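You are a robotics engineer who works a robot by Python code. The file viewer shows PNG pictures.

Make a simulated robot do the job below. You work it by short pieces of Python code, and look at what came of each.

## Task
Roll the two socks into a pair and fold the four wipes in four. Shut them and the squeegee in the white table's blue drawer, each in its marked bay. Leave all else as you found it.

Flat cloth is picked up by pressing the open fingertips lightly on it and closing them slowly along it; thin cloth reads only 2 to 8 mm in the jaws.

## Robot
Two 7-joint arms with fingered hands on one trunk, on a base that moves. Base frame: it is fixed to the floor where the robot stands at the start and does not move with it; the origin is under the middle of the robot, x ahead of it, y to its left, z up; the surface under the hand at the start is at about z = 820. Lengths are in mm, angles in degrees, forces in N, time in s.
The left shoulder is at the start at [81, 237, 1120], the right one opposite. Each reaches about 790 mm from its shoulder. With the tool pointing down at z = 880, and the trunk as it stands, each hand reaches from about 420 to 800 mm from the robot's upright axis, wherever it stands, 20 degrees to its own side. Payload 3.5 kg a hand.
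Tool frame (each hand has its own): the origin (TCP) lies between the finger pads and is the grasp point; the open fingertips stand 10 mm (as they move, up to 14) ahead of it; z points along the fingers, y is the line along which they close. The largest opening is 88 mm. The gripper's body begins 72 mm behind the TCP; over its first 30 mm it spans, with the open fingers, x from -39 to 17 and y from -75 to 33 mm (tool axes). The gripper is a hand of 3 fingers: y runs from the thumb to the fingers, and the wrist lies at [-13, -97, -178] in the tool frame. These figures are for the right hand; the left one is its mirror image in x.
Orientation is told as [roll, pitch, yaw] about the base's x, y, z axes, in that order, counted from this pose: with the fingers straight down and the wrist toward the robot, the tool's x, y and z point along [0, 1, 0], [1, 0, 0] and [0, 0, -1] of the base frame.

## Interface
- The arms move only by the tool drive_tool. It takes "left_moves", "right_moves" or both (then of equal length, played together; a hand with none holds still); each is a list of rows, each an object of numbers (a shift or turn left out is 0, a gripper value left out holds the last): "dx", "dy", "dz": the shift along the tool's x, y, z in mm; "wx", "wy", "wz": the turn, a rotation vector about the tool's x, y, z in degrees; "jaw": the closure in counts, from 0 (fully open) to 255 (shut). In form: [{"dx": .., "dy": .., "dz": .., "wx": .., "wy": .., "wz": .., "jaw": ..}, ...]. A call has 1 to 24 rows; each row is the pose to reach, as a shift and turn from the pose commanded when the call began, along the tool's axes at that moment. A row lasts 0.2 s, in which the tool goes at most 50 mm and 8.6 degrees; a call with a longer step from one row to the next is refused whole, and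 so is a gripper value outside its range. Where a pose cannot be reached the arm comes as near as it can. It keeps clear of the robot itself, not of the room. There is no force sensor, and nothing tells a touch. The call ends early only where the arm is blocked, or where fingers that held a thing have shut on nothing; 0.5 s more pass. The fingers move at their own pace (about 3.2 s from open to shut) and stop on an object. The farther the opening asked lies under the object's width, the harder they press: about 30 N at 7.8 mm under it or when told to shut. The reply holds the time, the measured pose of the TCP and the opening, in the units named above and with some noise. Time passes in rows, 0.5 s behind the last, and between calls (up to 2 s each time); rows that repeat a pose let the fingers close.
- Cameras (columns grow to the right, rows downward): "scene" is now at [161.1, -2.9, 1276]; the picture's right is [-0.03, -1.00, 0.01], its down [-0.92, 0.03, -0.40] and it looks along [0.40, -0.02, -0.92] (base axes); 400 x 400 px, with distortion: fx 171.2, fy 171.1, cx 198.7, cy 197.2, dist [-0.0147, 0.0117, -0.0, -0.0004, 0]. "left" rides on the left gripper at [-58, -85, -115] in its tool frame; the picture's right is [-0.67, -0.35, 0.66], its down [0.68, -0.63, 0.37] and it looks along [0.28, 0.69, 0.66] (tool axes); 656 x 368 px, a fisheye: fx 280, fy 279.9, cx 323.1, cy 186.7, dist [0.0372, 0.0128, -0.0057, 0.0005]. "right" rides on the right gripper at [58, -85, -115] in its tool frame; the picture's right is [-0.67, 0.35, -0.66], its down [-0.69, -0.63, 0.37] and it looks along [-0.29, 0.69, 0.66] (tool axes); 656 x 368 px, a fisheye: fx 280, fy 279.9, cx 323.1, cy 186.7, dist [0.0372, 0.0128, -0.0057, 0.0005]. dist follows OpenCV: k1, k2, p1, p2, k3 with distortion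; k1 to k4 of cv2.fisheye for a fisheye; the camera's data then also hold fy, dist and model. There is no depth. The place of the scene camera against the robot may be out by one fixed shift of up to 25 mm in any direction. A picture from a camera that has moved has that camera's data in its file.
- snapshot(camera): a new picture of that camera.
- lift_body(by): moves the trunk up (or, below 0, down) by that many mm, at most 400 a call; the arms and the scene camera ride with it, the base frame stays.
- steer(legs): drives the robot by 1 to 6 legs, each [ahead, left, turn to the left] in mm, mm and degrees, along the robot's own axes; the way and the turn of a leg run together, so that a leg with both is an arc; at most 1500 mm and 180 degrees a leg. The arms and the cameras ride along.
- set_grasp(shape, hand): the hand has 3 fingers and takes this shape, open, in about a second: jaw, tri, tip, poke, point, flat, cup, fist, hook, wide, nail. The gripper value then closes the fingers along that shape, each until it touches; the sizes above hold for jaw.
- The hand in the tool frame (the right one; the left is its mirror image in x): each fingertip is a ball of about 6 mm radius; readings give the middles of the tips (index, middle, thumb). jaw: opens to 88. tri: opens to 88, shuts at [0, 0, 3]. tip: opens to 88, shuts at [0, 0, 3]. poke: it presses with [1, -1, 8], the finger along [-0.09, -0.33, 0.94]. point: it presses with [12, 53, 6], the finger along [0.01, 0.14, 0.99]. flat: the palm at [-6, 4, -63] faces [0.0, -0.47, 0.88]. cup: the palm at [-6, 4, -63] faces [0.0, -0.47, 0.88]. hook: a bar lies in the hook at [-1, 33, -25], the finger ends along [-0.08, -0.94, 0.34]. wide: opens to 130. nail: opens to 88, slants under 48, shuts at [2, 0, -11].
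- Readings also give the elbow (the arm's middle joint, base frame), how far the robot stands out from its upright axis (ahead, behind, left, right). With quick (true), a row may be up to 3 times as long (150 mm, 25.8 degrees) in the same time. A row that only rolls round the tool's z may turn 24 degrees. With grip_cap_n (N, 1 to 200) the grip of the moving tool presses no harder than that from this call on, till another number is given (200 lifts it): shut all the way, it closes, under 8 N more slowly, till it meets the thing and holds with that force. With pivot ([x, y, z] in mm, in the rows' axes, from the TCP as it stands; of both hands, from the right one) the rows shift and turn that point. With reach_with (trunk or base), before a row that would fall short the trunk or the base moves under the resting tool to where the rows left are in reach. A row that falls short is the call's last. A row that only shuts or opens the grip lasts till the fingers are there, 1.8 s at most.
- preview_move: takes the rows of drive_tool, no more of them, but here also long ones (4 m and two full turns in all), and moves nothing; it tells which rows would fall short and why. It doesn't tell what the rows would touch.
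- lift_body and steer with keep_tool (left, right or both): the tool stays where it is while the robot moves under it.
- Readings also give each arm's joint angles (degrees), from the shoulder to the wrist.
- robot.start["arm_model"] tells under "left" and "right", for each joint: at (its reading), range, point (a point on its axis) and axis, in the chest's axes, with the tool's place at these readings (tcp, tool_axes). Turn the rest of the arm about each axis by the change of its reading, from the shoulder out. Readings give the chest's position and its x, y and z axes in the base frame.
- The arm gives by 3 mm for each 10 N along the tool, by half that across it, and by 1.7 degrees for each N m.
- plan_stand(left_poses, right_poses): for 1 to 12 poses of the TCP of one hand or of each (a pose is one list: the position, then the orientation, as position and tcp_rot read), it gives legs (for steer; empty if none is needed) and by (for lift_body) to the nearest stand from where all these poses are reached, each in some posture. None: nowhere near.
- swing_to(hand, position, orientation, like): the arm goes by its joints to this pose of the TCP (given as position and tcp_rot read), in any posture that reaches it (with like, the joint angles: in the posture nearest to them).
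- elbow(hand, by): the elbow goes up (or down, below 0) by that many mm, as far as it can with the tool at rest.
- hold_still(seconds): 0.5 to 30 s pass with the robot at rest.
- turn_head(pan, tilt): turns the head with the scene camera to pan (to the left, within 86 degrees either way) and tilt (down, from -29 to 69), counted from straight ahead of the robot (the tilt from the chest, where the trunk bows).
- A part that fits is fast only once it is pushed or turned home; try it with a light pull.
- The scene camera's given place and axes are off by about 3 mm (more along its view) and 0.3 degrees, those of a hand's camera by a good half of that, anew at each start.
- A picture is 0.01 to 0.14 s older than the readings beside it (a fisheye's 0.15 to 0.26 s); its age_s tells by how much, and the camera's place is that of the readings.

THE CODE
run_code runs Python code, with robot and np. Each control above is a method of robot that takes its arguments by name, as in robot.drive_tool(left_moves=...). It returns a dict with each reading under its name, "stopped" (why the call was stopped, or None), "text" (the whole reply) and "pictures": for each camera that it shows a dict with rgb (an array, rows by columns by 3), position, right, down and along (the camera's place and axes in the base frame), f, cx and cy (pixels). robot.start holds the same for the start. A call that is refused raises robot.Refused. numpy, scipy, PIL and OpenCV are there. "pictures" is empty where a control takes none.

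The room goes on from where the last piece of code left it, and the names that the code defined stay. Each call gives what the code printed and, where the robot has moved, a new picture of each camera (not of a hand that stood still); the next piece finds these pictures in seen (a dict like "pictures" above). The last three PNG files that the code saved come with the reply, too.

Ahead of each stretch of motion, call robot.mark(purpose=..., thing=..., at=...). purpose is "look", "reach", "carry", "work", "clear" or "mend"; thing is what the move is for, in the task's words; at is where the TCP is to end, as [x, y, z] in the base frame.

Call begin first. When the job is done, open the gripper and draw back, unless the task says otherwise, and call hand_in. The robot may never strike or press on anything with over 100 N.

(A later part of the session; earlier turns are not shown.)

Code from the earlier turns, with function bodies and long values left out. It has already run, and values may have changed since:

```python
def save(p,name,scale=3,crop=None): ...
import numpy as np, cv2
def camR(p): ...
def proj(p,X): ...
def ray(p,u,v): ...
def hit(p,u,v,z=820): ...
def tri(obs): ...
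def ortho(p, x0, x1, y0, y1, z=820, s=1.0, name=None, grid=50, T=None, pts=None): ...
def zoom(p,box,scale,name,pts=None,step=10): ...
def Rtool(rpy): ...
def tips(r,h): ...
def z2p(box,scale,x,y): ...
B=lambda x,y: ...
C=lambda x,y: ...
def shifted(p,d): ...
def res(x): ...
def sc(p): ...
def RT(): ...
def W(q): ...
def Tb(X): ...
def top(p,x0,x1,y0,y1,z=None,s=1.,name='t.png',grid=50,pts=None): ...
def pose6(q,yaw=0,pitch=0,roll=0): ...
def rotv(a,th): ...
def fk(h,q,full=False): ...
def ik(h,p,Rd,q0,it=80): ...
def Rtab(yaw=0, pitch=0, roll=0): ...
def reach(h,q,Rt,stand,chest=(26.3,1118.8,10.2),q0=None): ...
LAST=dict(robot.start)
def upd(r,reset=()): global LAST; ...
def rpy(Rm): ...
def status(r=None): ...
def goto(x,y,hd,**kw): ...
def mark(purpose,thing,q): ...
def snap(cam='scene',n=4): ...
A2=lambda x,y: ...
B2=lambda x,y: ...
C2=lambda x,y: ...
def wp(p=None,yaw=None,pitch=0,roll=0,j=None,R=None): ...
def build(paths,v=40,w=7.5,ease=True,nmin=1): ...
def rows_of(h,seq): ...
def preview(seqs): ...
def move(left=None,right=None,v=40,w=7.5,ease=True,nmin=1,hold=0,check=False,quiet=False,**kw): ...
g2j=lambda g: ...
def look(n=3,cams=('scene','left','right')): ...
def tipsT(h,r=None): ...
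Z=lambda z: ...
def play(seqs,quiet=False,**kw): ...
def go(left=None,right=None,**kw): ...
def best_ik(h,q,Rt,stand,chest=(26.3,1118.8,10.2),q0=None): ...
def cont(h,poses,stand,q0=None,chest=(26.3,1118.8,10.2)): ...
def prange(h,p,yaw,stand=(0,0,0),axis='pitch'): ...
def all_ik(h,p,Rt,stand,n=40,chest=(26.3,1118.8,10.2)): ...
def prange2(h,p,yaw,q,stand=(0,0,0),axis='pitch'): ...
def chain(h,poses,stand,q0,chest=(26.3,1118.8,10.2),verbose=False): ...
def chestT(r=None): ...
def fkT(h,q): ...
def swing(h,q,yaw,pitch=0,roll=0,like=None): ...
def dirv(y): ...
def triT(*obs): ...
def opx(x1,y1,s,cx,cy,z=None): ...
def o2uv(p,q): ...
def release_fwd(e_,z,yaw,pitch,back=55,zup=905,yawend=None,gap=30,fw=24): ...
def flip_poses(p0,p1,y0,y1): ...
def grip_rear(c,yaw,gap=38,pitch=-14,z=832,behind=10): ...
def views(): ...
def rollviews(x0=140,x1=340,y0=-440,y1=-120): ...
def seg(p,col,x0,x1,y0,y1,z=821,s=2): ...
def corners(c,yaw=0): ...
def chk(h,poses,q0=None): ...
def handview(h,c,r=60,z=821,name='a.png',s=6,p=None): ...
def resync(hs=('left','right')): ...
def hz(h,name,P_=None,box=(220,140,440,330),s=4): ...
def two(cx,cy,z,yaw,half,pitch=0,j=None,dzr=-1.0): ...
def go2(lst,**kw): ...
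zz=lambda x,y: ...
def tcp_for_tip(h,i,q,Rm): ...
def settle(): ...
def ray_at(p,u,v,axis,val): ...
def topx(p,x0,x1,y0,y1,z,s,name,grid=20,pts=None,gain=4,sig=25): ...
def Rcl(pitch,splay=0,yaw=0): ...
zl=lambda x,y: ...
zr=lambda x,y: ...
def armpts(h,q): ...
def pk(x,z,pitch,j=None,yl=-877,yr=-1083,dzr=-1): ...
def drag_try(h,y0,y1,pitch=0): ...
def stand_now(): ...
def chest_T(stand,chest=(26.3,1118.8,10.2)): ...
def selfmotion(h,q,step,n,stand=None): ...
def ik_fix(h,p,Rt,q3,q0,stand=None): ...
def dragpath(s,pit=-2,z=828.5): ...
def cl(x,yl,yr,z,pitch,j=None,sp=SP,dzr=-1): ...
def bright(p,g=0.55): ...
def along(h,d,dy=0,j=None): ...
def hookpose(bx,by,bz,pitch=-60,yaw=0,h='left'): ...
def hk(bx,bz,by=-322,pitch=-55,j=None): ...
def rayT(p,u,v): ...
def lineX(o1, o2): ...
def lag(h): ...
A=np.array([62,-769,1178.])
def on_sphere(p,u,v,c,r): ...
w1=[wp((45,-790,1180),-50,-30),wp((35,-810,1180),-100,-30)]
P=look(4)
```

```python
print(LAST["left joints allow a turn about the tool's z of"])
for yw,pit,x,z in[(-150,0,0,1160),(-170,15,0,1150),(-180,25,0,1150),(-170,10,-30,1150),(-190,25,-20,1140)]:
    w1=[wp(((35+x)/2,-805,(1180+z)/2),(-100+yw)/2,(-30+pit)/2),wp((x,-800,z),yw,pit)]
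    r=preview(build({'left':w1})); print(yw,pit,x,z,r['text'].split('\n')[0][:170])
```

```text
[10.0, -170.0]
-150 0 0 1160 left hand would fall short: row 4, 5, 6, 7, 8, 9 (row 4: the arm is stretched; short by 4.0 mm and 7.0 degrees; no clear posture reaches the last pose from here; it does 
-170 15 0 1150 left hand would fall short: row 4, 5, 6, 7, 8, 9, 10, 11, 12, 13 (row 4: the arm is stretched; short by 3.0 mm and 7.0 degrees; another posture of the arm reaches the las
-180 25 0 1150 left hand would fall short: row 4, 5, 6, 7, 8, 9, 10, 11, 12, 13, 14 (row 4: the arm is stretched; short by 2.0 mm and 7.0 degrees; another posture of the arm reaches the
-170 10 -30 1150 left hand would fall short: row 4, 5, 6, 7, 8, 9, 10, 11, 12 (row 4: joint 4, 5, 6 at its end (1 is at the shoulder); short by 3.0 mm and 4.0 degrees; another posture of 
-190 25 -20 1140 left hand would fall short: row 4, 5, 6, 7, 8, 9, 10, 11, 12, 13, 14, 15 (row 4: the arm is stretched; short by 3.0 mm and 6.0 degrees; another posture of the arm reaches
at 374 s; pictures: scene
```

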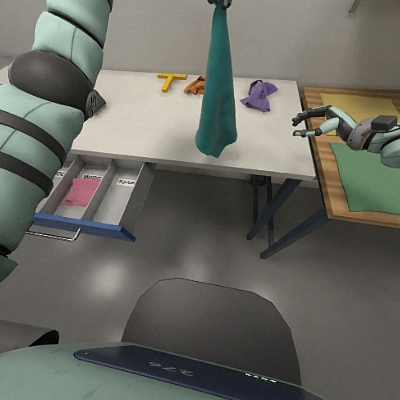

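```python
for yw,pit,x,y,z in[(-170,10,-90,-790,1100),(-170,20,-90,-790,1080),(-165,0,-100,-760,1080),(-170,25,-70,-790,1060)]:
    w1=[wp((-50,-800,1170),-102,-18),wp((x,y,z+15),-120,(pit-18)/2),wp((x,y,z),yw,pit)]
    seq=build({'left':w1}); r=preview(seq); print(yw,pit,x,z,r['text'].split('\n')[0][:170])
    for start in [LAST['left_joint angles']]+[s for s,_ in selfmotion('left',LAST['left_joint angles'],-15,8)][3::2]:
        q0=start; worst=0
        for p,Rm,j in seq['left']:
            q0,e,mg=best_ik('left',p,Rm,stand_now(),q0=q0); worst=max(worst,e)
        print('   ',np.round(start),round(worst,1),np.round(q0))
```

```text
-170 10 -90 1100 left hand would fall short: row 7, 8, 9, 10, 11, 12, 13, 14 (row 7: joint 5 at its end (1 is at the shoulder); short by 3.0 mm and 7.0 degrees; another posture of the arm
    [  93.   28.   -8.   48.  146. -124.  -10.] 86.5 [ 103.   53.  -63.   86.  161. -119.  -58.]
    [  96.   38.  -33.   48.  161. -109.  -22.] 86.5 [ 103.   53.  -63.   86.  161. -119.  -58.]
    [  96.   38.  -33.   48.  161. -109.  -22.] 86.5 [ 103.   53.  -63.   86.  161. -119.  -58.]
    [  96.   38.  -33.   48.  161. -109.  -22.] 86.5 [ 103.   53.  -63.   86.  161. -119.  -58.]
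-170 20 -90 1080 left hand would fall short: row 9, 10, 11, 12, 13, 14 (row 9: joint 5 at its end (1 is at the shoulder); short by 3.0 mm and 9.0 degrees; another posture of the arm reach
    [  93.   28.   -8.   48.  146. -124.  -10.] 32.8 [ 109.   49.  -69.   91.  161. -120.  -57.]
    [  96.   38.  -33.   48.  161. -109.  -22.] 32.8 [ 109.   49.  -69.   91.  161. -120.  -57.]
    [  96.   38.  -33.   48.  161. -109.  -22.] 32.8 [ 109.   49.  -69.   91.  161. -120.  -57.]
    [  96.   38.  -33.   48.  161. -109.  -22.] 32.8 [ 109.   49.  -69.   91.  161. -120.  -57.]
-165 0 -100 1080 left hand would fall short: row 5, 6, 7, 8, 9, 10, 11, 12 (row 5: joint 5 at its end (1 is at the shoulder); short by 5.0 mm and 1.0 degrees; another posture of the arm r
    [  93.   28.   -8.   48.  146. -124.  -10.] 108.3 [  94.   60.  -59.   91.  161. -114.  -58.]
    [  96.   38.  -33.   48.  161. -109.  -22.] 110.3 [  94.   60.  -59.   91.  161. -114.  -57.]
    [  96.   38.  -33.   48.  161. -109.  -22.] 110.3 [  94.   60.  -59.   91.  161. -114.  -57.]
    [  96.   38.  -33.   48.  161. -109.  -22.] 110.3 [  94.   60.  -59.   91.  161. -114.  -57.]
-170 25 -70 1060 every row is in reach
    [  93.   28.   -8.   48.  146. -124.  -10.] 2.9 [ 106.   44.  -66.   88.  161. -130.  -52.]
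    [  96.   38.  -33.   48.  161. -109.  -22.] 2.9 [ 106.   44.  -66.   88.  161. -130.  -52.]
    [  96.   38.  -33.   48.  161. -109.  -22.] 2.9 [ 106.   44.  -66.   88.  161. -130.  -52.]
    [  96.   38.  -33.   48.  161. -109.  -22.] 2.9 [ 106.   44.  -66.   88.  161. -130.  -52.]
at 374 s; pictures: scene
```

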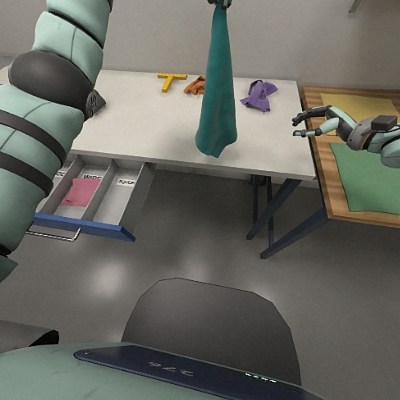

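```python
for yw,pit,x,y,z in[(-170,35,0,-790,1165),(-170,45,0,-790,1165),(-170,40,-30,-790,1165),(-160,35,-10,-790,1165)]:
    w1=[wp((10,-805,1172),-103,-8),wp((x,y,z),-122,pit*.55),wp((x,y,z),yw,pit)]
    seq=build({'left':w1}); r=preview(seq); print(yw,pit,x,z,len(seq['left']),r['text'].split('\n')[0][:170])
    q0=LAST['left_joint angles']; worst=0
    for p,Rm,j in seq['left']:
        q0,e,mg=best_ik('left',p,Rm,stand_now(),q0=q0); worst=max(worst,e)
    print('   ',round(worst,1),np.round(q0))
```

```text
-170 35 0 1165 16 left hand would fall short: row 8, 9, 10, 11, 12, 13, 14, 15, 16 (row 8: joint 5 at its end (1 is at the shoulder); short by 3.0 mm and 7.0 degrees; another posture of th
    24.5 [ 123.   40.  -76.   65.  161. -131.  -67.]
-170 45 0 1165 16 left hand would fall short: row 8, 9 (row 8: joint 5 at its end (1 is at the shoulder); short by 2.0 mm and 3.0 degrees; another posture of the arm reaches the last pose;
    10.4 [ 111.   37.  -54.   75.  155. -152.  -44.]
-170 40 -30 1165 16 left hand would fall short: row 7, 8, 9, 10, 11, 12, 13, 14, 15, 16 (row 7: joint 5 at its end (1 is at the shoulder); short by 3.0 mm and 2.0 degrees; another posture of
    21.6 [ 120.   43.  -68.   78.  160. -135.  -54.]
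-160 35 -10 1165 14 left hand would fall short: row 7, 8, 9, 10, 11, 12, 13, 14 (row 7: joint 5 at its end (1 is at the shoulder); short by 4.0 mm and 4.0 degrees; another posture of the arm
    22.7 [ 123.   41.  -76.   67.  161. -130.  -56.]
at 374 s; pictures: scene
```

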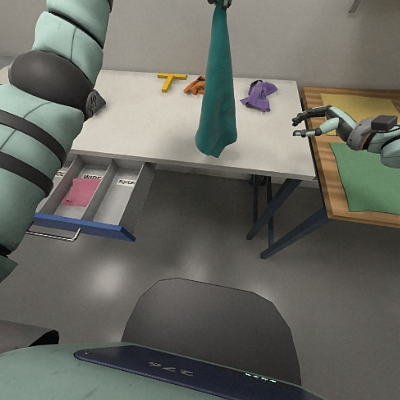

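```python
PA=P
P=look(6)
zoom(bright(P['scene'],.5),(185,90,250,165),12,'a.png',step=5)
zoom(bright(P['right'],.5),(80,160,240,330),6,'b.png')
print(triT((P['right'],210,243),(P['scene'],236,137)),triT((P['right'],194,281),(P['scene'],236,139)),triT((P['right'],179,312),(P['scene'],217,157.5)))
```

```text
(array([  54.1, -876.4,  911.7]), [[0.0, 10.2], [0.1, -3.6]]) (array([  24.4, -878.7,  909.9]), [[-0.6, -5.5], [0.2, 1.8]]) (array([   4.3, -827.9,  854.2]), [[0.0, 0.5], [-0.0, -0.2]])
at 374 s; pictures: a.png, b.png
```

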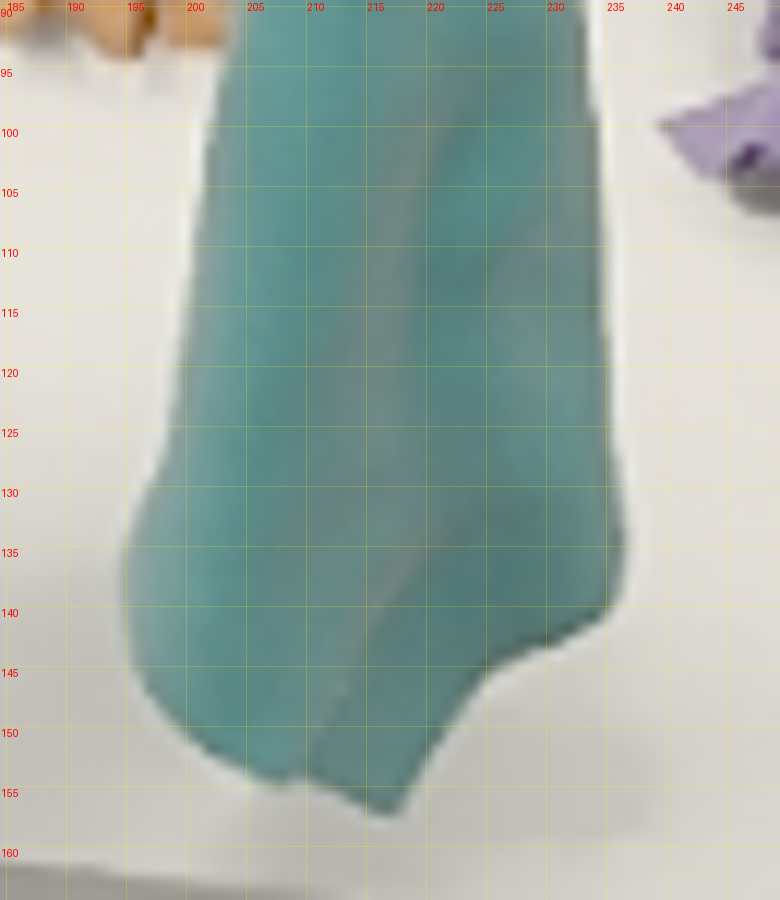

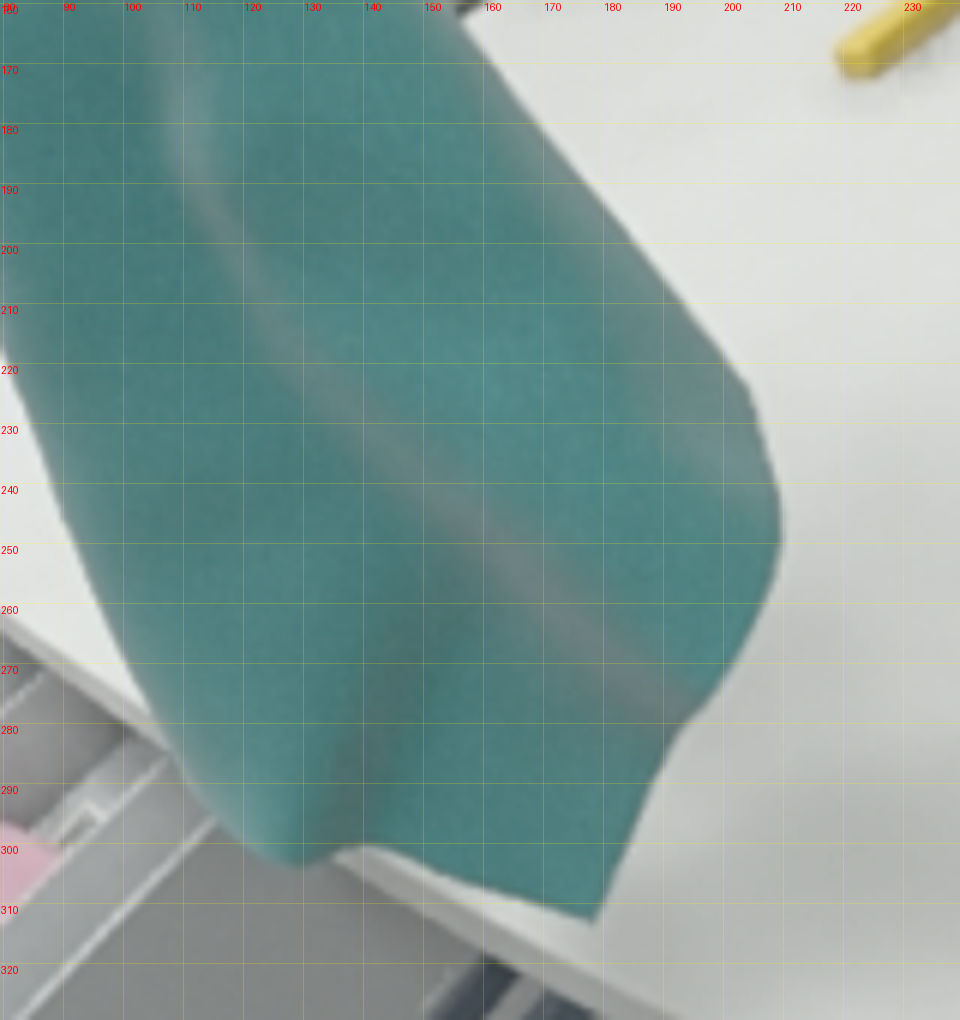

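```python
mark('reach','teal wipe: lower edge',(48,-850,928))
go(right=[wp((46,-950,940),R=Rcl(-6,74),j=g2j(70)),wp((48,-900,930),R=Rcl(-5,78),j=g2j(84)),wp((48,-850,928),R=Rcl(-5,78))],v=[35,25,20])
P=look(3)
zoom(bright(P['scene'],.6),(180,70,300,170),8,'a.png',step=0)
save(bright(P['right'],.55),'r.png',1.6)
```

```text
t 377.5 stopped None stand [-550. -865.] 0.2 chest z 1117.9
  left [  35.3 -808.8 1179.5] cmd [  35. -810. 1180.] rpy [   0.   -30.2 -100.1] gap 4.1 [[-5.6, 3.8, 2.1], [8.4, 7.4, 2.1], [0.6, -1.6, 0.1]] q [93, 28, -8, 47, 146, -124, -10]
  right [  48.3 -849.1  928.2] cmd [  48. -850.  928.] rpy [77.9 -4.9  0.2] gap 79.7 [[5.1, 48.2, 3.3], [-8.8, 49.0, 2.9], [-1.0, -49.1, 1.7]] q [53, 38, -48, 90, 66, -10, 74]
at 377 s; pictures: scene, right, a.png, r.png
```

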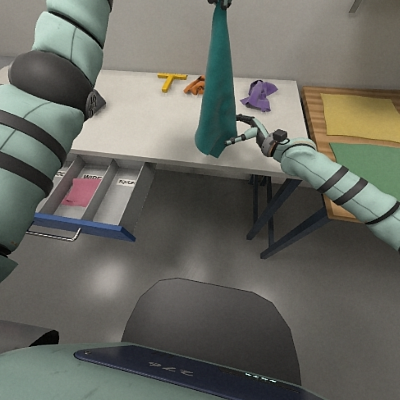

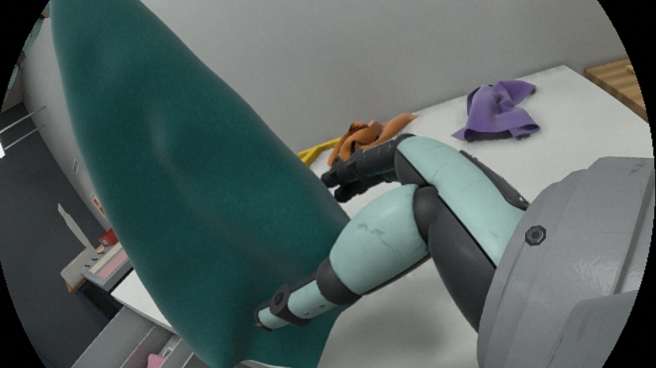

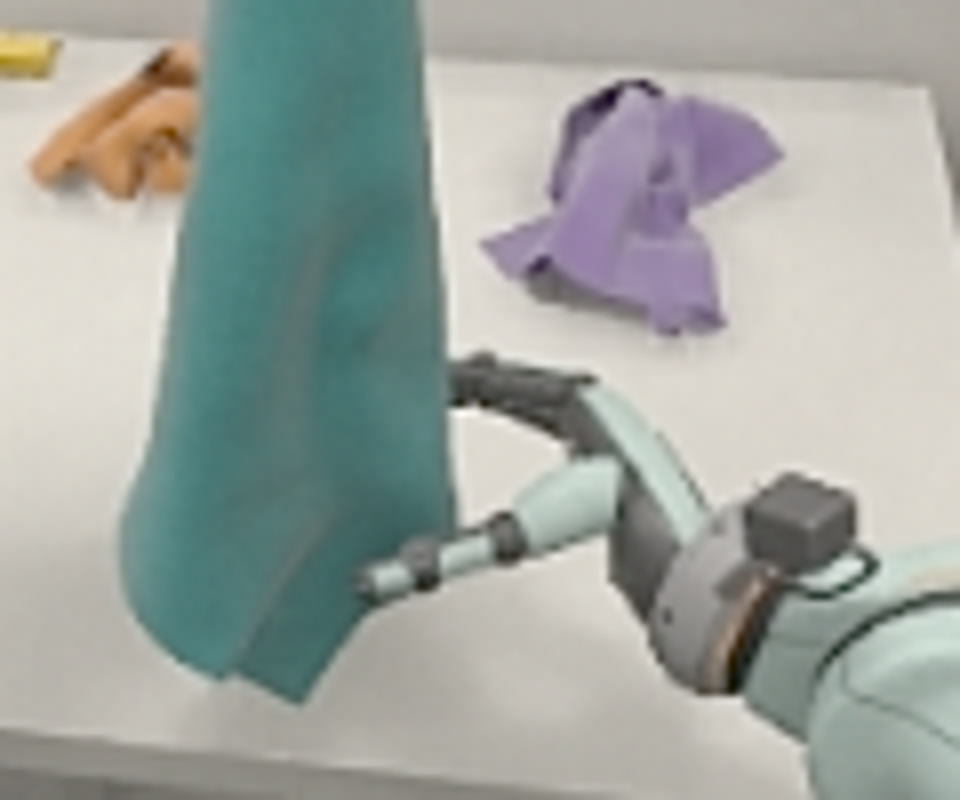

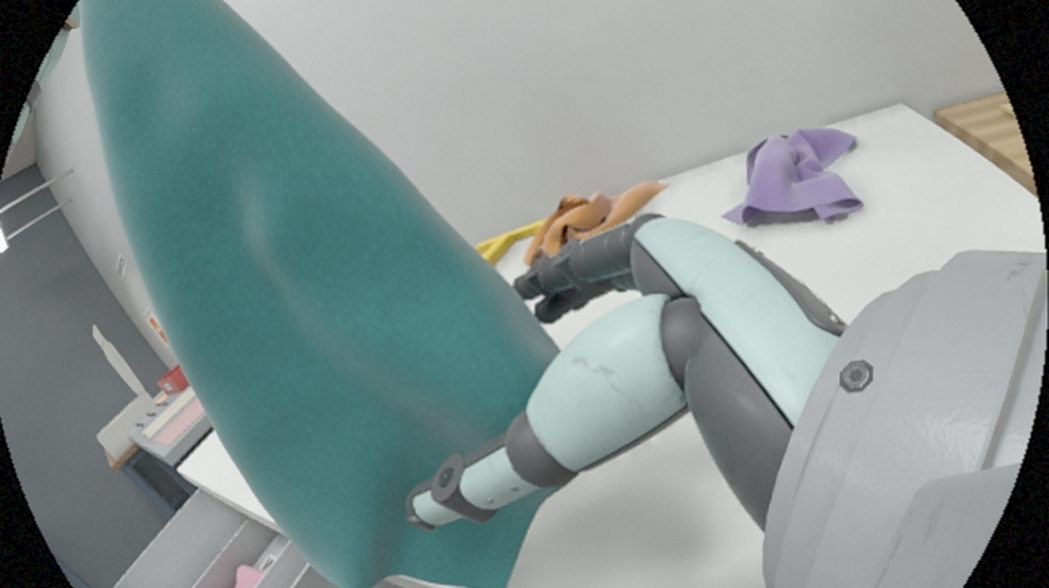

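```python
go(right=[wp((48,-844,928),R=Rcl(-5,78),j=255)],hold=2,grip_cap_n=14)
P=look(3)
zoom(bright(P['scene'],.6),(180,70,300,170),8,'a.png',step=0)
save(bright(P['right'],.55),'r.png',1.6)
```

```text
t 384.8 stopped None stand [-550. -865.] 0.2 chest z 1117.8
  left [  35.4 -808.8 1179.4] cmd [  35. -810. 1180.] rpy [   0.   -30.2 -100.1] gap 4.1 [[-5.6, 3.8, 2.1], [8.4, 7.4, 2.1], [0.6, -1.6, 0.1]] q [93, 28, -8, 47, 146, -124, -10]
  right [  48.1 -843.6  928.3] cmd [  48. -844.  928.] rpy [77.9 -4.9  0.2] gap 9.8 [[3.9, 8.8, 2.4], [-9.1, 9.0, 2.3], [1.6, -2.9, -0.8]] q [53, 37, -47, 90, 65, -11, 74]
at 385 s; pictures: scene, right, a.png, r.png
```

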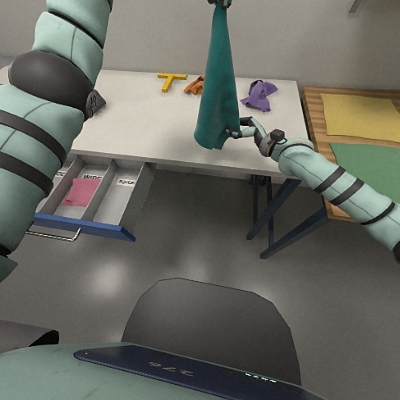

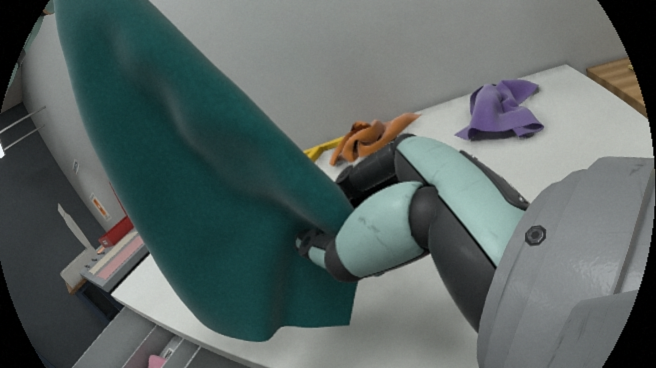

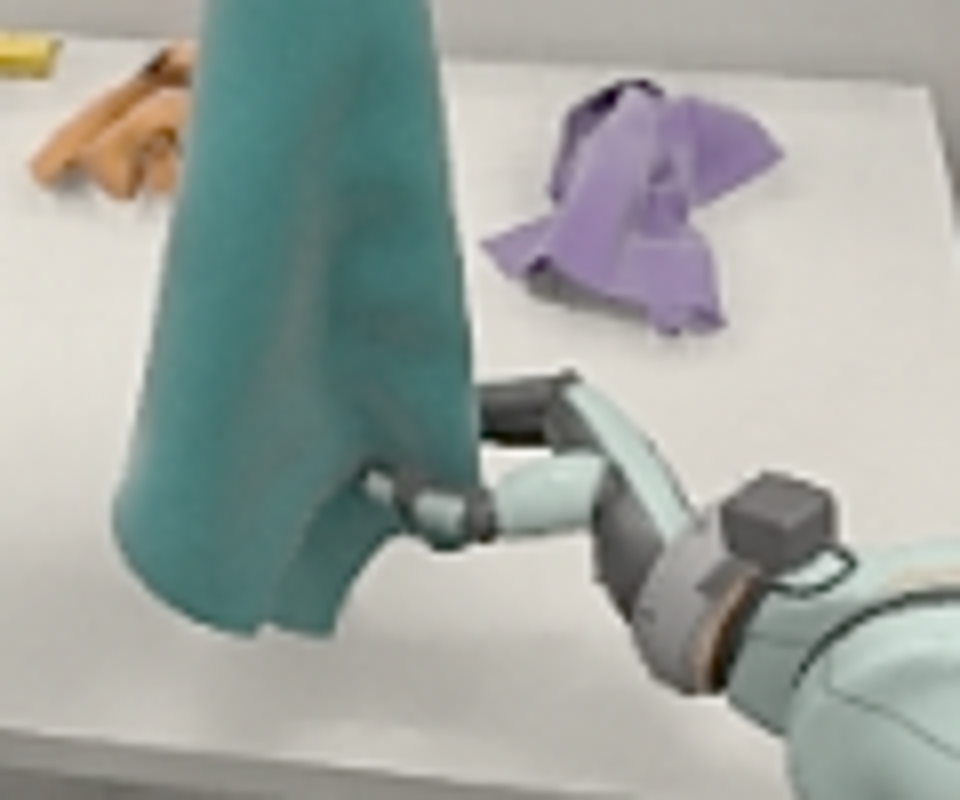

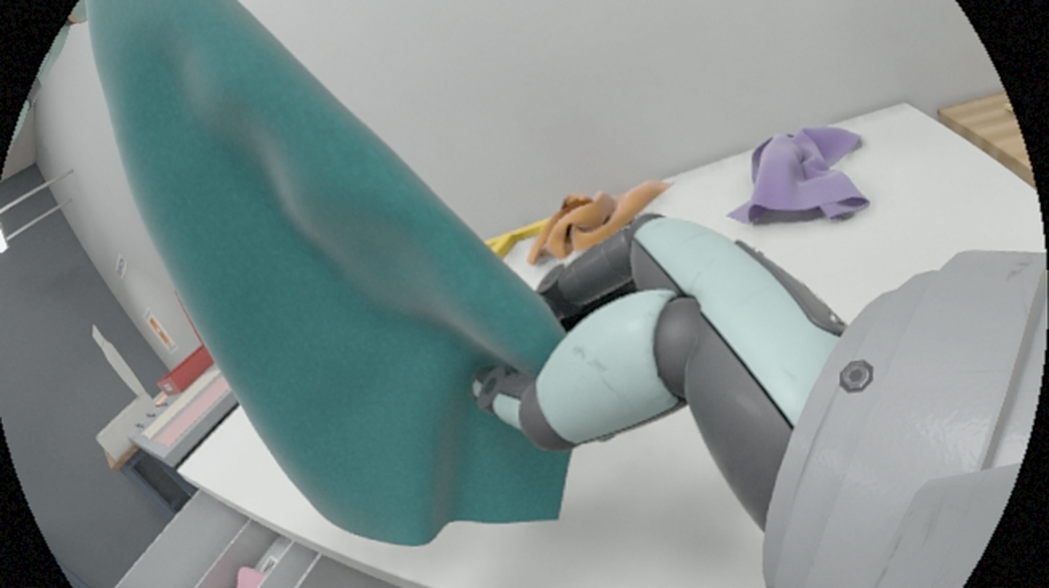

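```python
mark('work','teal wipe: stretch it open',(20,-965,1090))
Ls=[];Rs=[]
for a,cz,yw,sp in[(35,1066,-85,55),(62,1080,-65,33),(90,1092,-45,15)]:
    c=np.array([40-a/4.5,-838,cz]); d=np.array([0,np.sin(np.radians(a)),np.cos(np.radians(a))])*123
    Ls.append(wp(c+d,yw,-30)); Rs.append(wp(c-d,R=Rcl(-5-a/8,sp)))
go(Ls,Rs,v=35)
P=look(1); P=look(3)
save(bright(P['scene'],.7),'s.png',4,(110,0,330,220))
save(bright(P['right'],.6),'r.png',1.6)
save(bright(P['left'],.6),'l.png',1.6)
```

```text
t 388.0 stopped None stand [-550. -865.] 0.2 chest z 1118.1
  left [  19.2 -714.2 1091.7] cmd [  20. -715. 1092.] rpy [  0.1 -30.  -45.1] gap 3.8 [[-4.7, 5.5, 2.3], [8.6, 6.3, 1.9], [-0.3, -1.4, 0.2]] q [55, 39, 0, 110, 92, -91, 26]
  right [  20.2 -960.4 1092.7] cmd [  20. -961. 1092.] rpy [ 15. -16.   0.] gap 9.8 [[3.9, 8.8, 2.4], [-9.1, 9.0, 2.3], [1.2, -1.6, -0.2]] q [84, 58, -46, 115, 80, -95, 104]
at 388 s; pictures: scene, right, left, s.png, r.png, l.png
```

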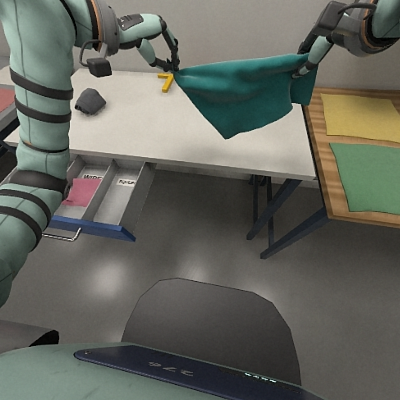

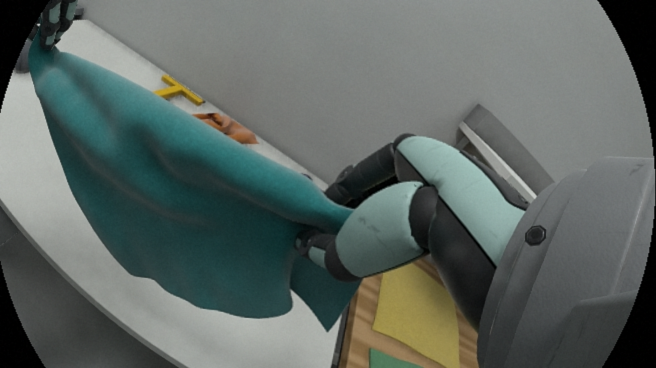

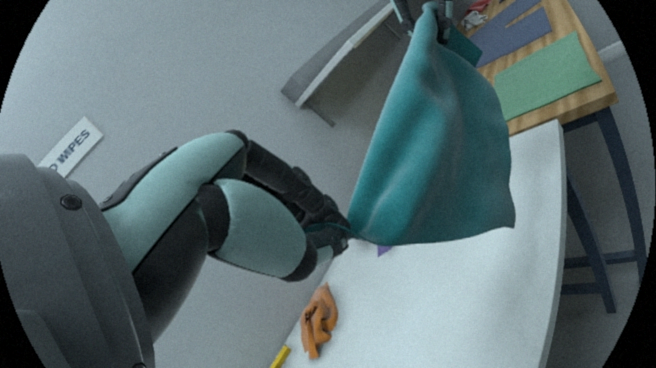

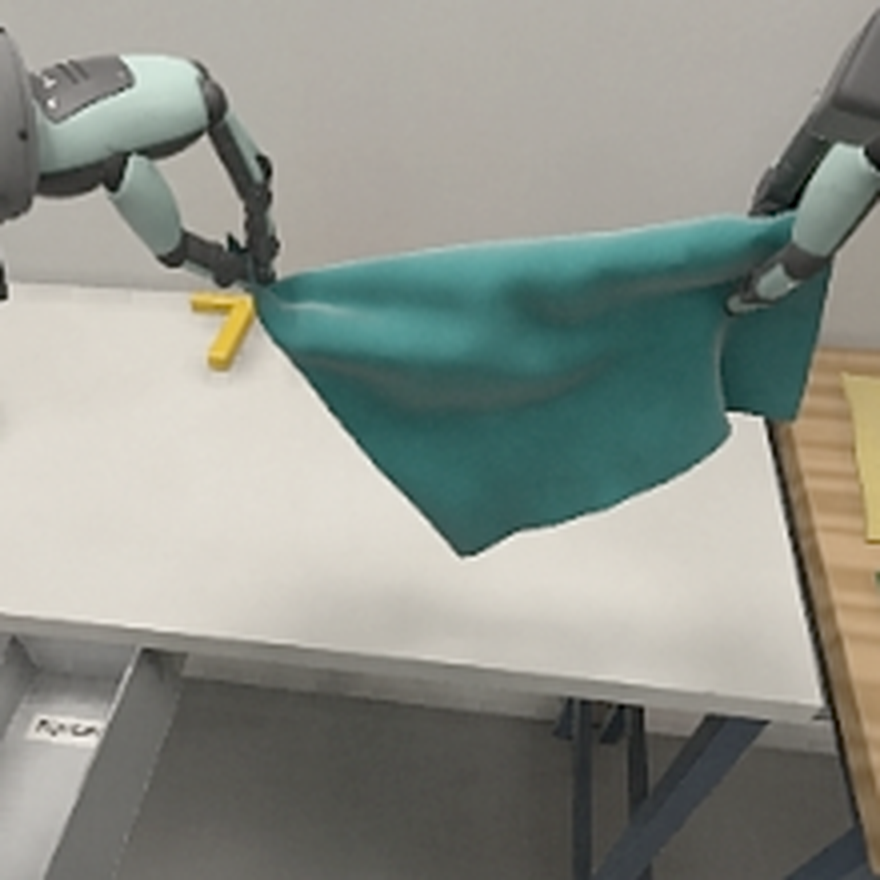

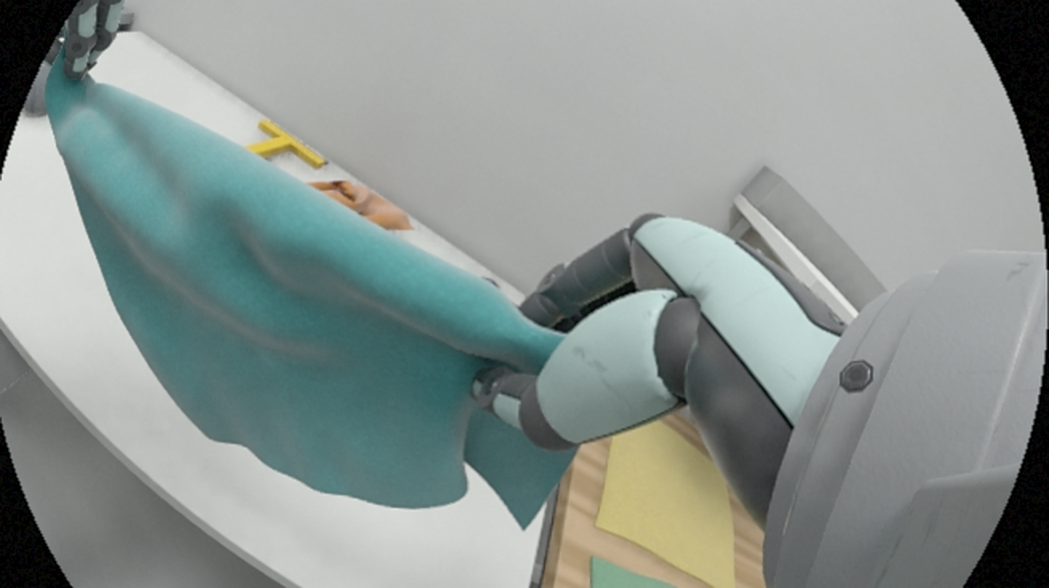

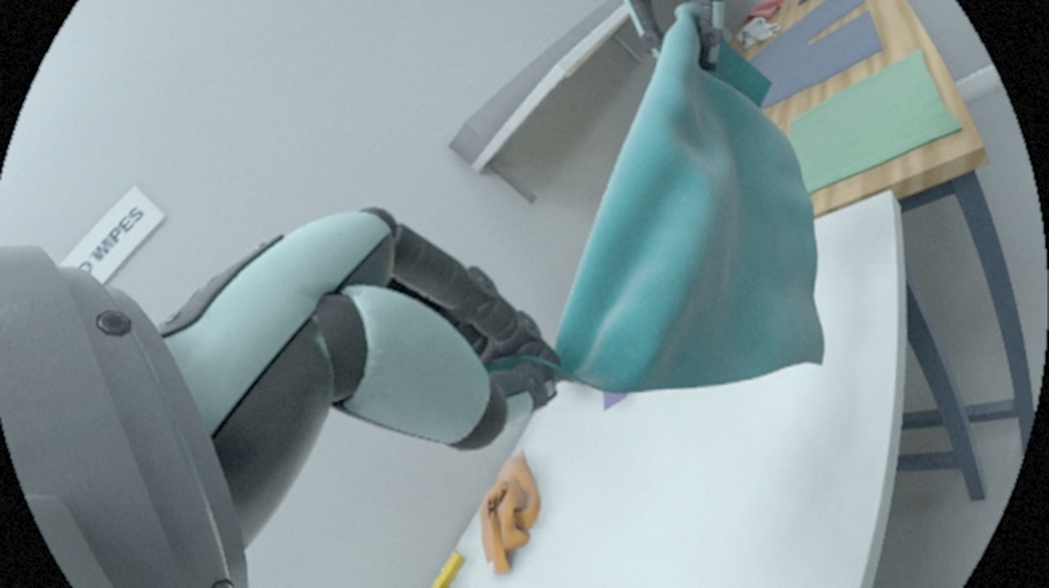

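```python
print(triT((P['scene'],226.7,139),(P['left'],513.7,227.5),(P['right'],131,275)))
def lay(xl,yl,xr,yr,z,yawl=-35,pl=-30,pr=-18,spr=10,yawr=0): return wp((xl,yl,z),yawl,pl),wp((xr,yr,z),R=Rcl(pr,spr,yawr))
seq=[lay(-30,-716,-10,-960,1060),lay(-32,-716,0,-958,990,yawr=6),lay(20,-712,70,-951,965,yawr=12),lay(70,-708,140,-942,905,-30,-32,-25,yawr=16),lay(105,-706,180,-938,868,-25,-35,-30,yawr=18)]
move(*zip(*seq),check=True)
```

```text
(array([  25.4, -849.9,  910.4]), [[-0.0, 0.6], [-0.7, -0.8], [-0.2, -1.0]])
10 rows: every row is in reach
left fingertips at the last pose, as now bent (base frame): [[358.0, -417.0, 869.0], [367.0, -407.0, 870.0], [356.0, -409.0, 867.0]]
right fingertips at the last pose, as now bent (base frame): [[379.0, -649.0, 872.0], [381.0, -661.0, 870.0], [369.0, -653.0, 868.0]]
at 388 s; pictures: scene
```

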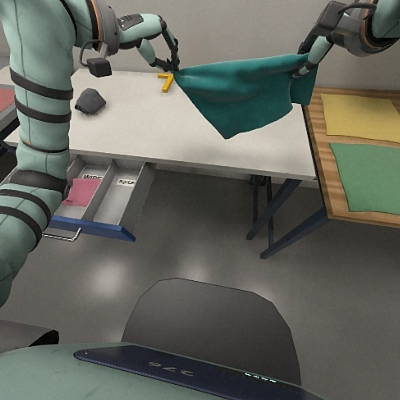

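```python
mark('work','teal wipe: lay its free corner over the edge',(166,-939,868))
seq=[lay(-35,-716,-22,-960,1040),lay(-45,-716,-15,-958,968,yawr=6),lay(5,-712,55,-951,950,yawr=12),lay(58,-708,126,-942,900,-30,-32,-25,yawr=16),lay(92,-706,166,-939,866,-25,-35,-30,yawr=18)]
go2(seq,v=30)
P=look(3)
topx(P['scene'],-90,260,-1080,-660,821,2.4,'b.png',gain=1.5)
save(bright(P['right'],.6),'r.png',1.6)
save(bright(P['left'],.6),'l.png',1.6)
```

```text
t 391.9 stopped None stand [-550. -865.] 0.2 chest z 1118.8
  left [  92.6 -705.6  865.4] cmd [  92. -706.  866.] rpy [  0.2 -34.8 -25.2] gap 3.8 [[-4.7, 5.5, 2.3], [8.6, 6.3, 1.9], [-0.3, -1.4, 0.2]] q [33, 19, -5, 96, 47, -52, 3]
  right [ 165.8 -938.5  866.4] cmd [ 166. -939.  866.] rpy [ 10.2 -30.   18. ] gap 9.8 [[3.9, 8.8, 2.4], [-9.1, 9.0, 2.3], [1.2, -1.6, -0.2]] q [67, 38, -58, 72, 33, -28, 62]
at 392 s; pictures: scene, right, left, b.png, r.png, l.png
```

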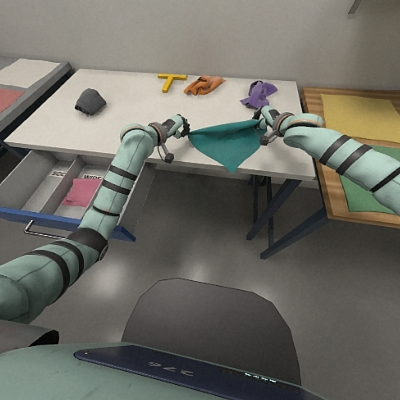

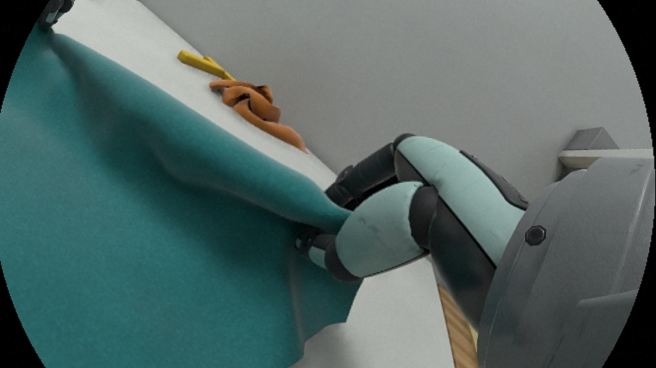

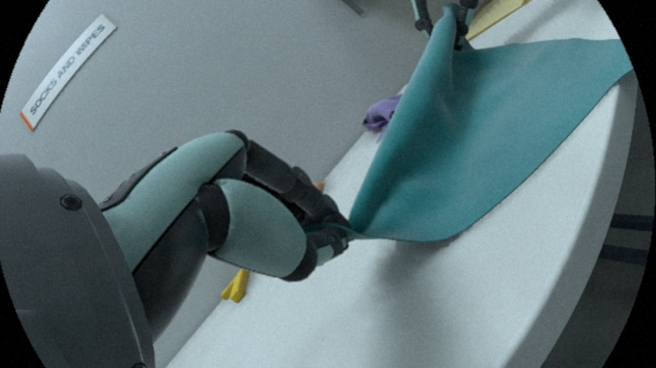

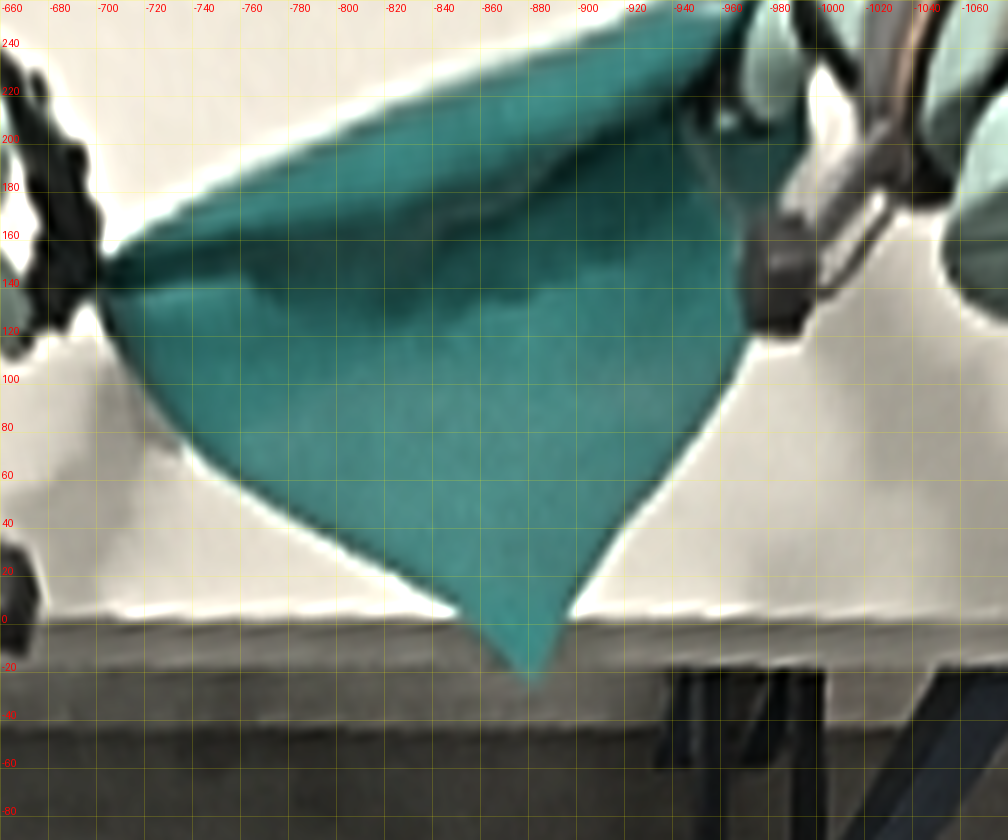

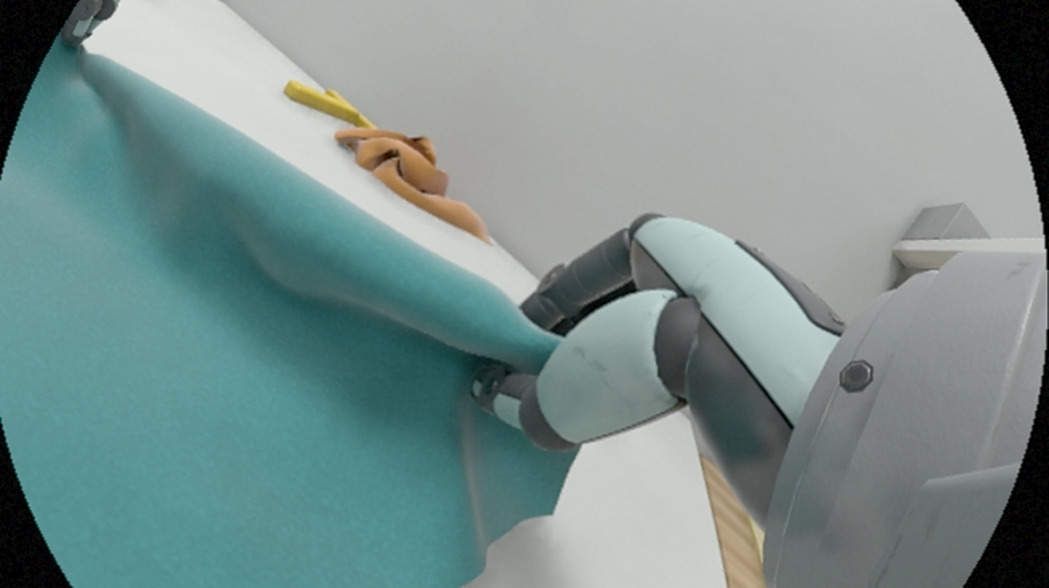

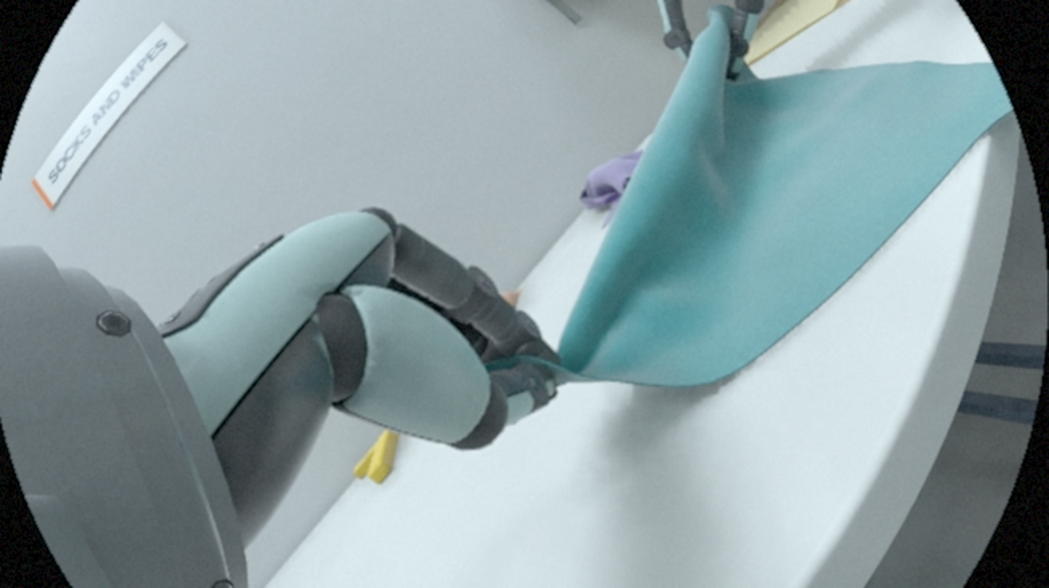

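```python
go2([lay(80,-708,152,-941,858,-25,-35,-30,yawr=18)],v=14,quiet=True)
mark('reach','teal wipe: second corner',(-10,-882,812))
go(right=[wp((152,-943,862),R=Rcl(-28,10,18),j=g2j(50))],grip_cap_n=200,quiet=True)
go(right=[wp((135,-965,925),R=Rcl(-28,10,14),j=g2j(58)),wp((-10,-930,915),R=Rcl(-45,0,4)),wp((-72,-886,842),R=Rcl(-66,-6)),wp((-52,-882,815),R=Rcl(-75,-8))],v=[28,42,36,25])
P=look(3)
topx(P['scene'],-90,260,-1080,-660,821,2.4,'b.png',gain=1.5)
save(bright(P['right'],.6),'r.png',1.6)
save(bright(P['left'],.6),'l.png',1.6)
```

```text
t 399.1 stopped None stand [-550. -865.] 0.2 chest z 1118.4
  left [  80.5 -706.8  858.2] cmd [  80. -708.  858.] rpy [  0.2 -34.8 -25.2] gap 3.8 [[-4.7, 5.5, 2.3], [8.6, 6.3, 1.9], [-0.3, -1.4, 0.2]] q [31, 18, -5, 98, 46, -51, 3]
  right [ -52.  -881.5  815.7] cmd [ -52. -882.  815.] rpy [ -8.6 -74.9   0.8] gap 56.6 [[5.2, 35.1, 3.2], [-10.1, 34.4, 2.3], [0.3, -35.5, 2.2]] q [36, 14, -71, 85, -52, -104, 133]
at 399 s; pictures: scene, right, left, b.png, r.png, l.png
```

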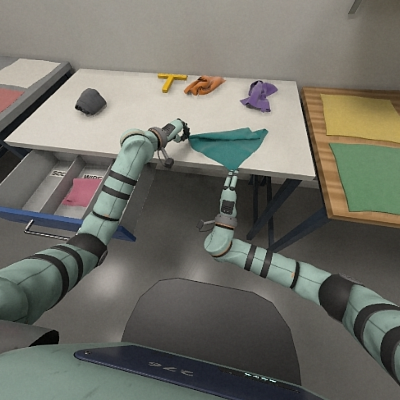

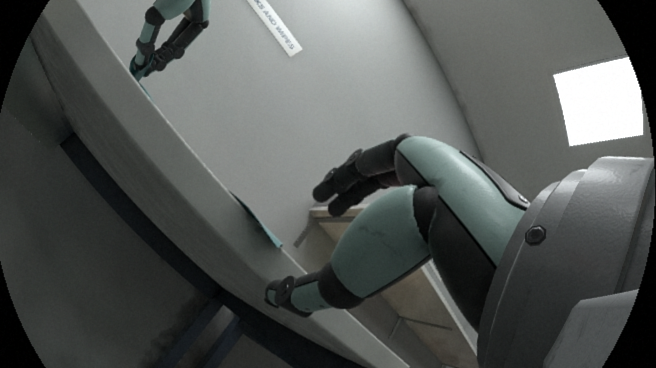

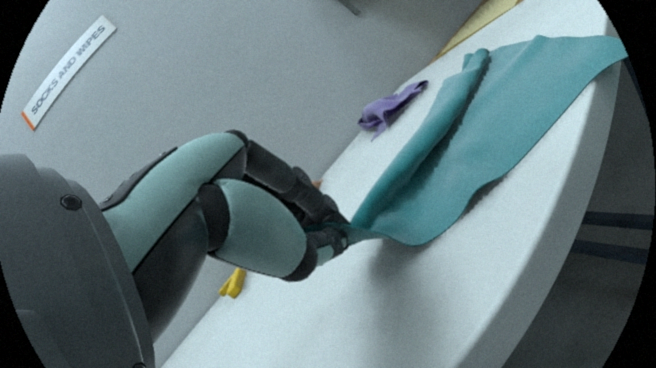

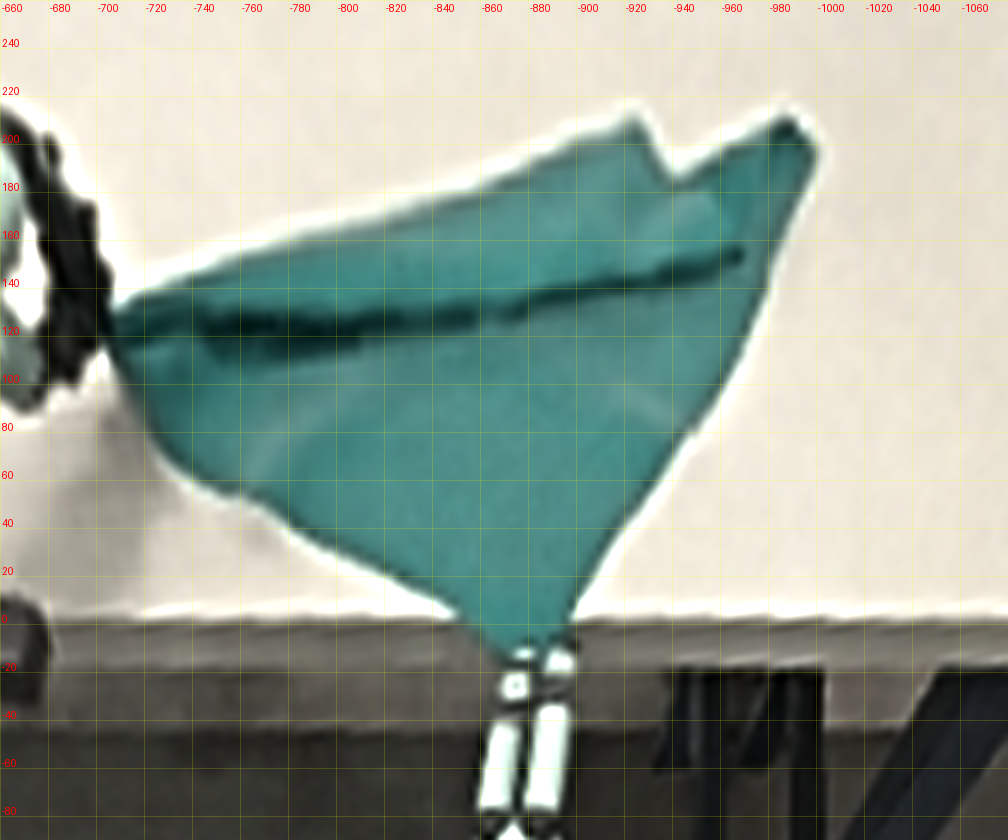

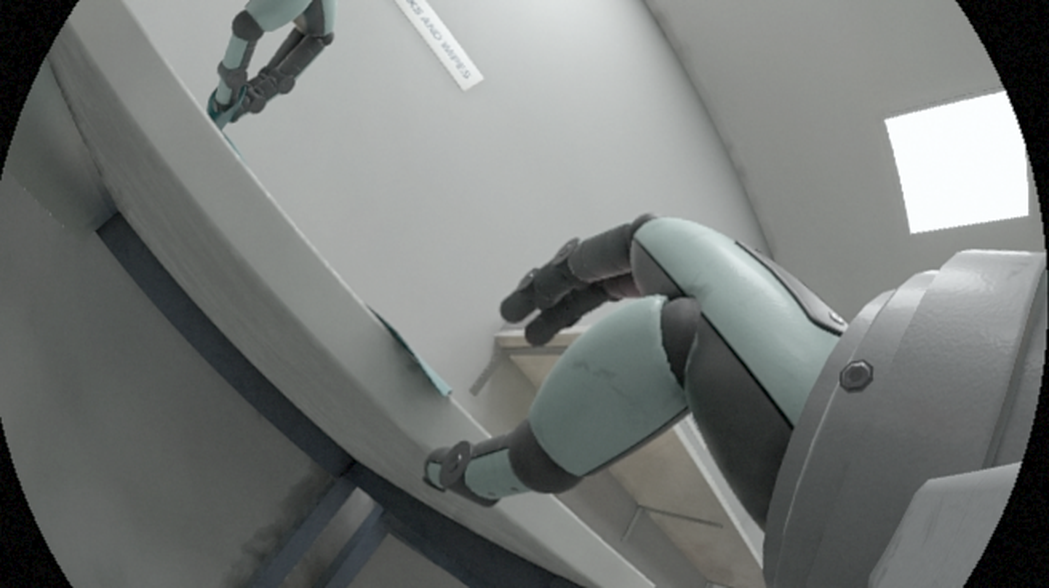

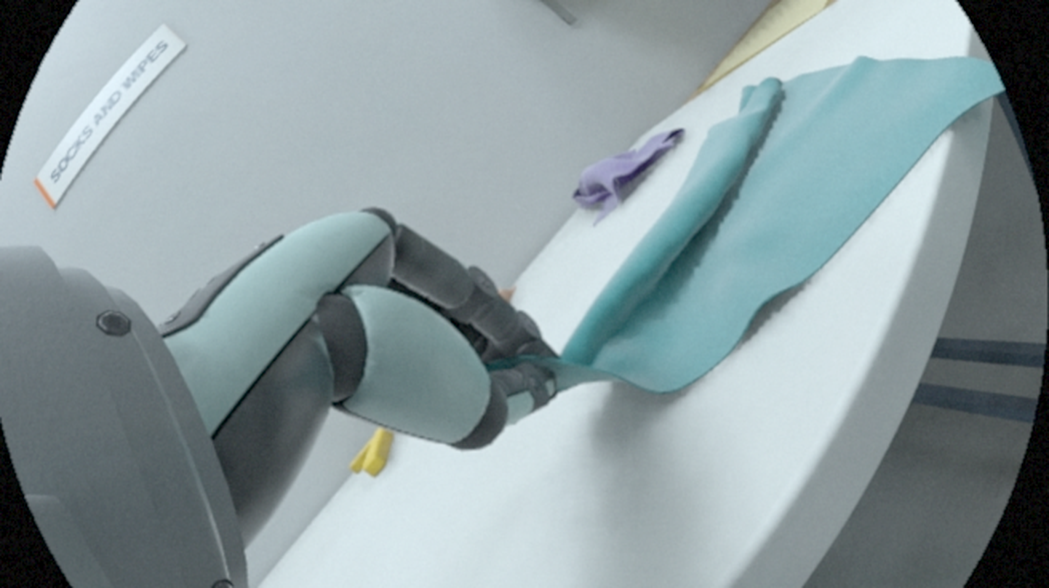

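```python
zoom(bright(P['right'],.6),(210,170,330,290),8,'a.png')
for x in(-18,-22,-26): print(ray_at(P['right'],281,247,0,x))
print('edge',ray_at(P['right'],231,191,2,821),ray_at(P['right'],290,255,2,820))
```

```text
[ -18. -888.  812.]
[ -22. -886.  810.]
[ -26. -884.  809.]
edge [   7. -844.  821.] [   7. -911.  820.]
at 399 s; pictures: a.png
```

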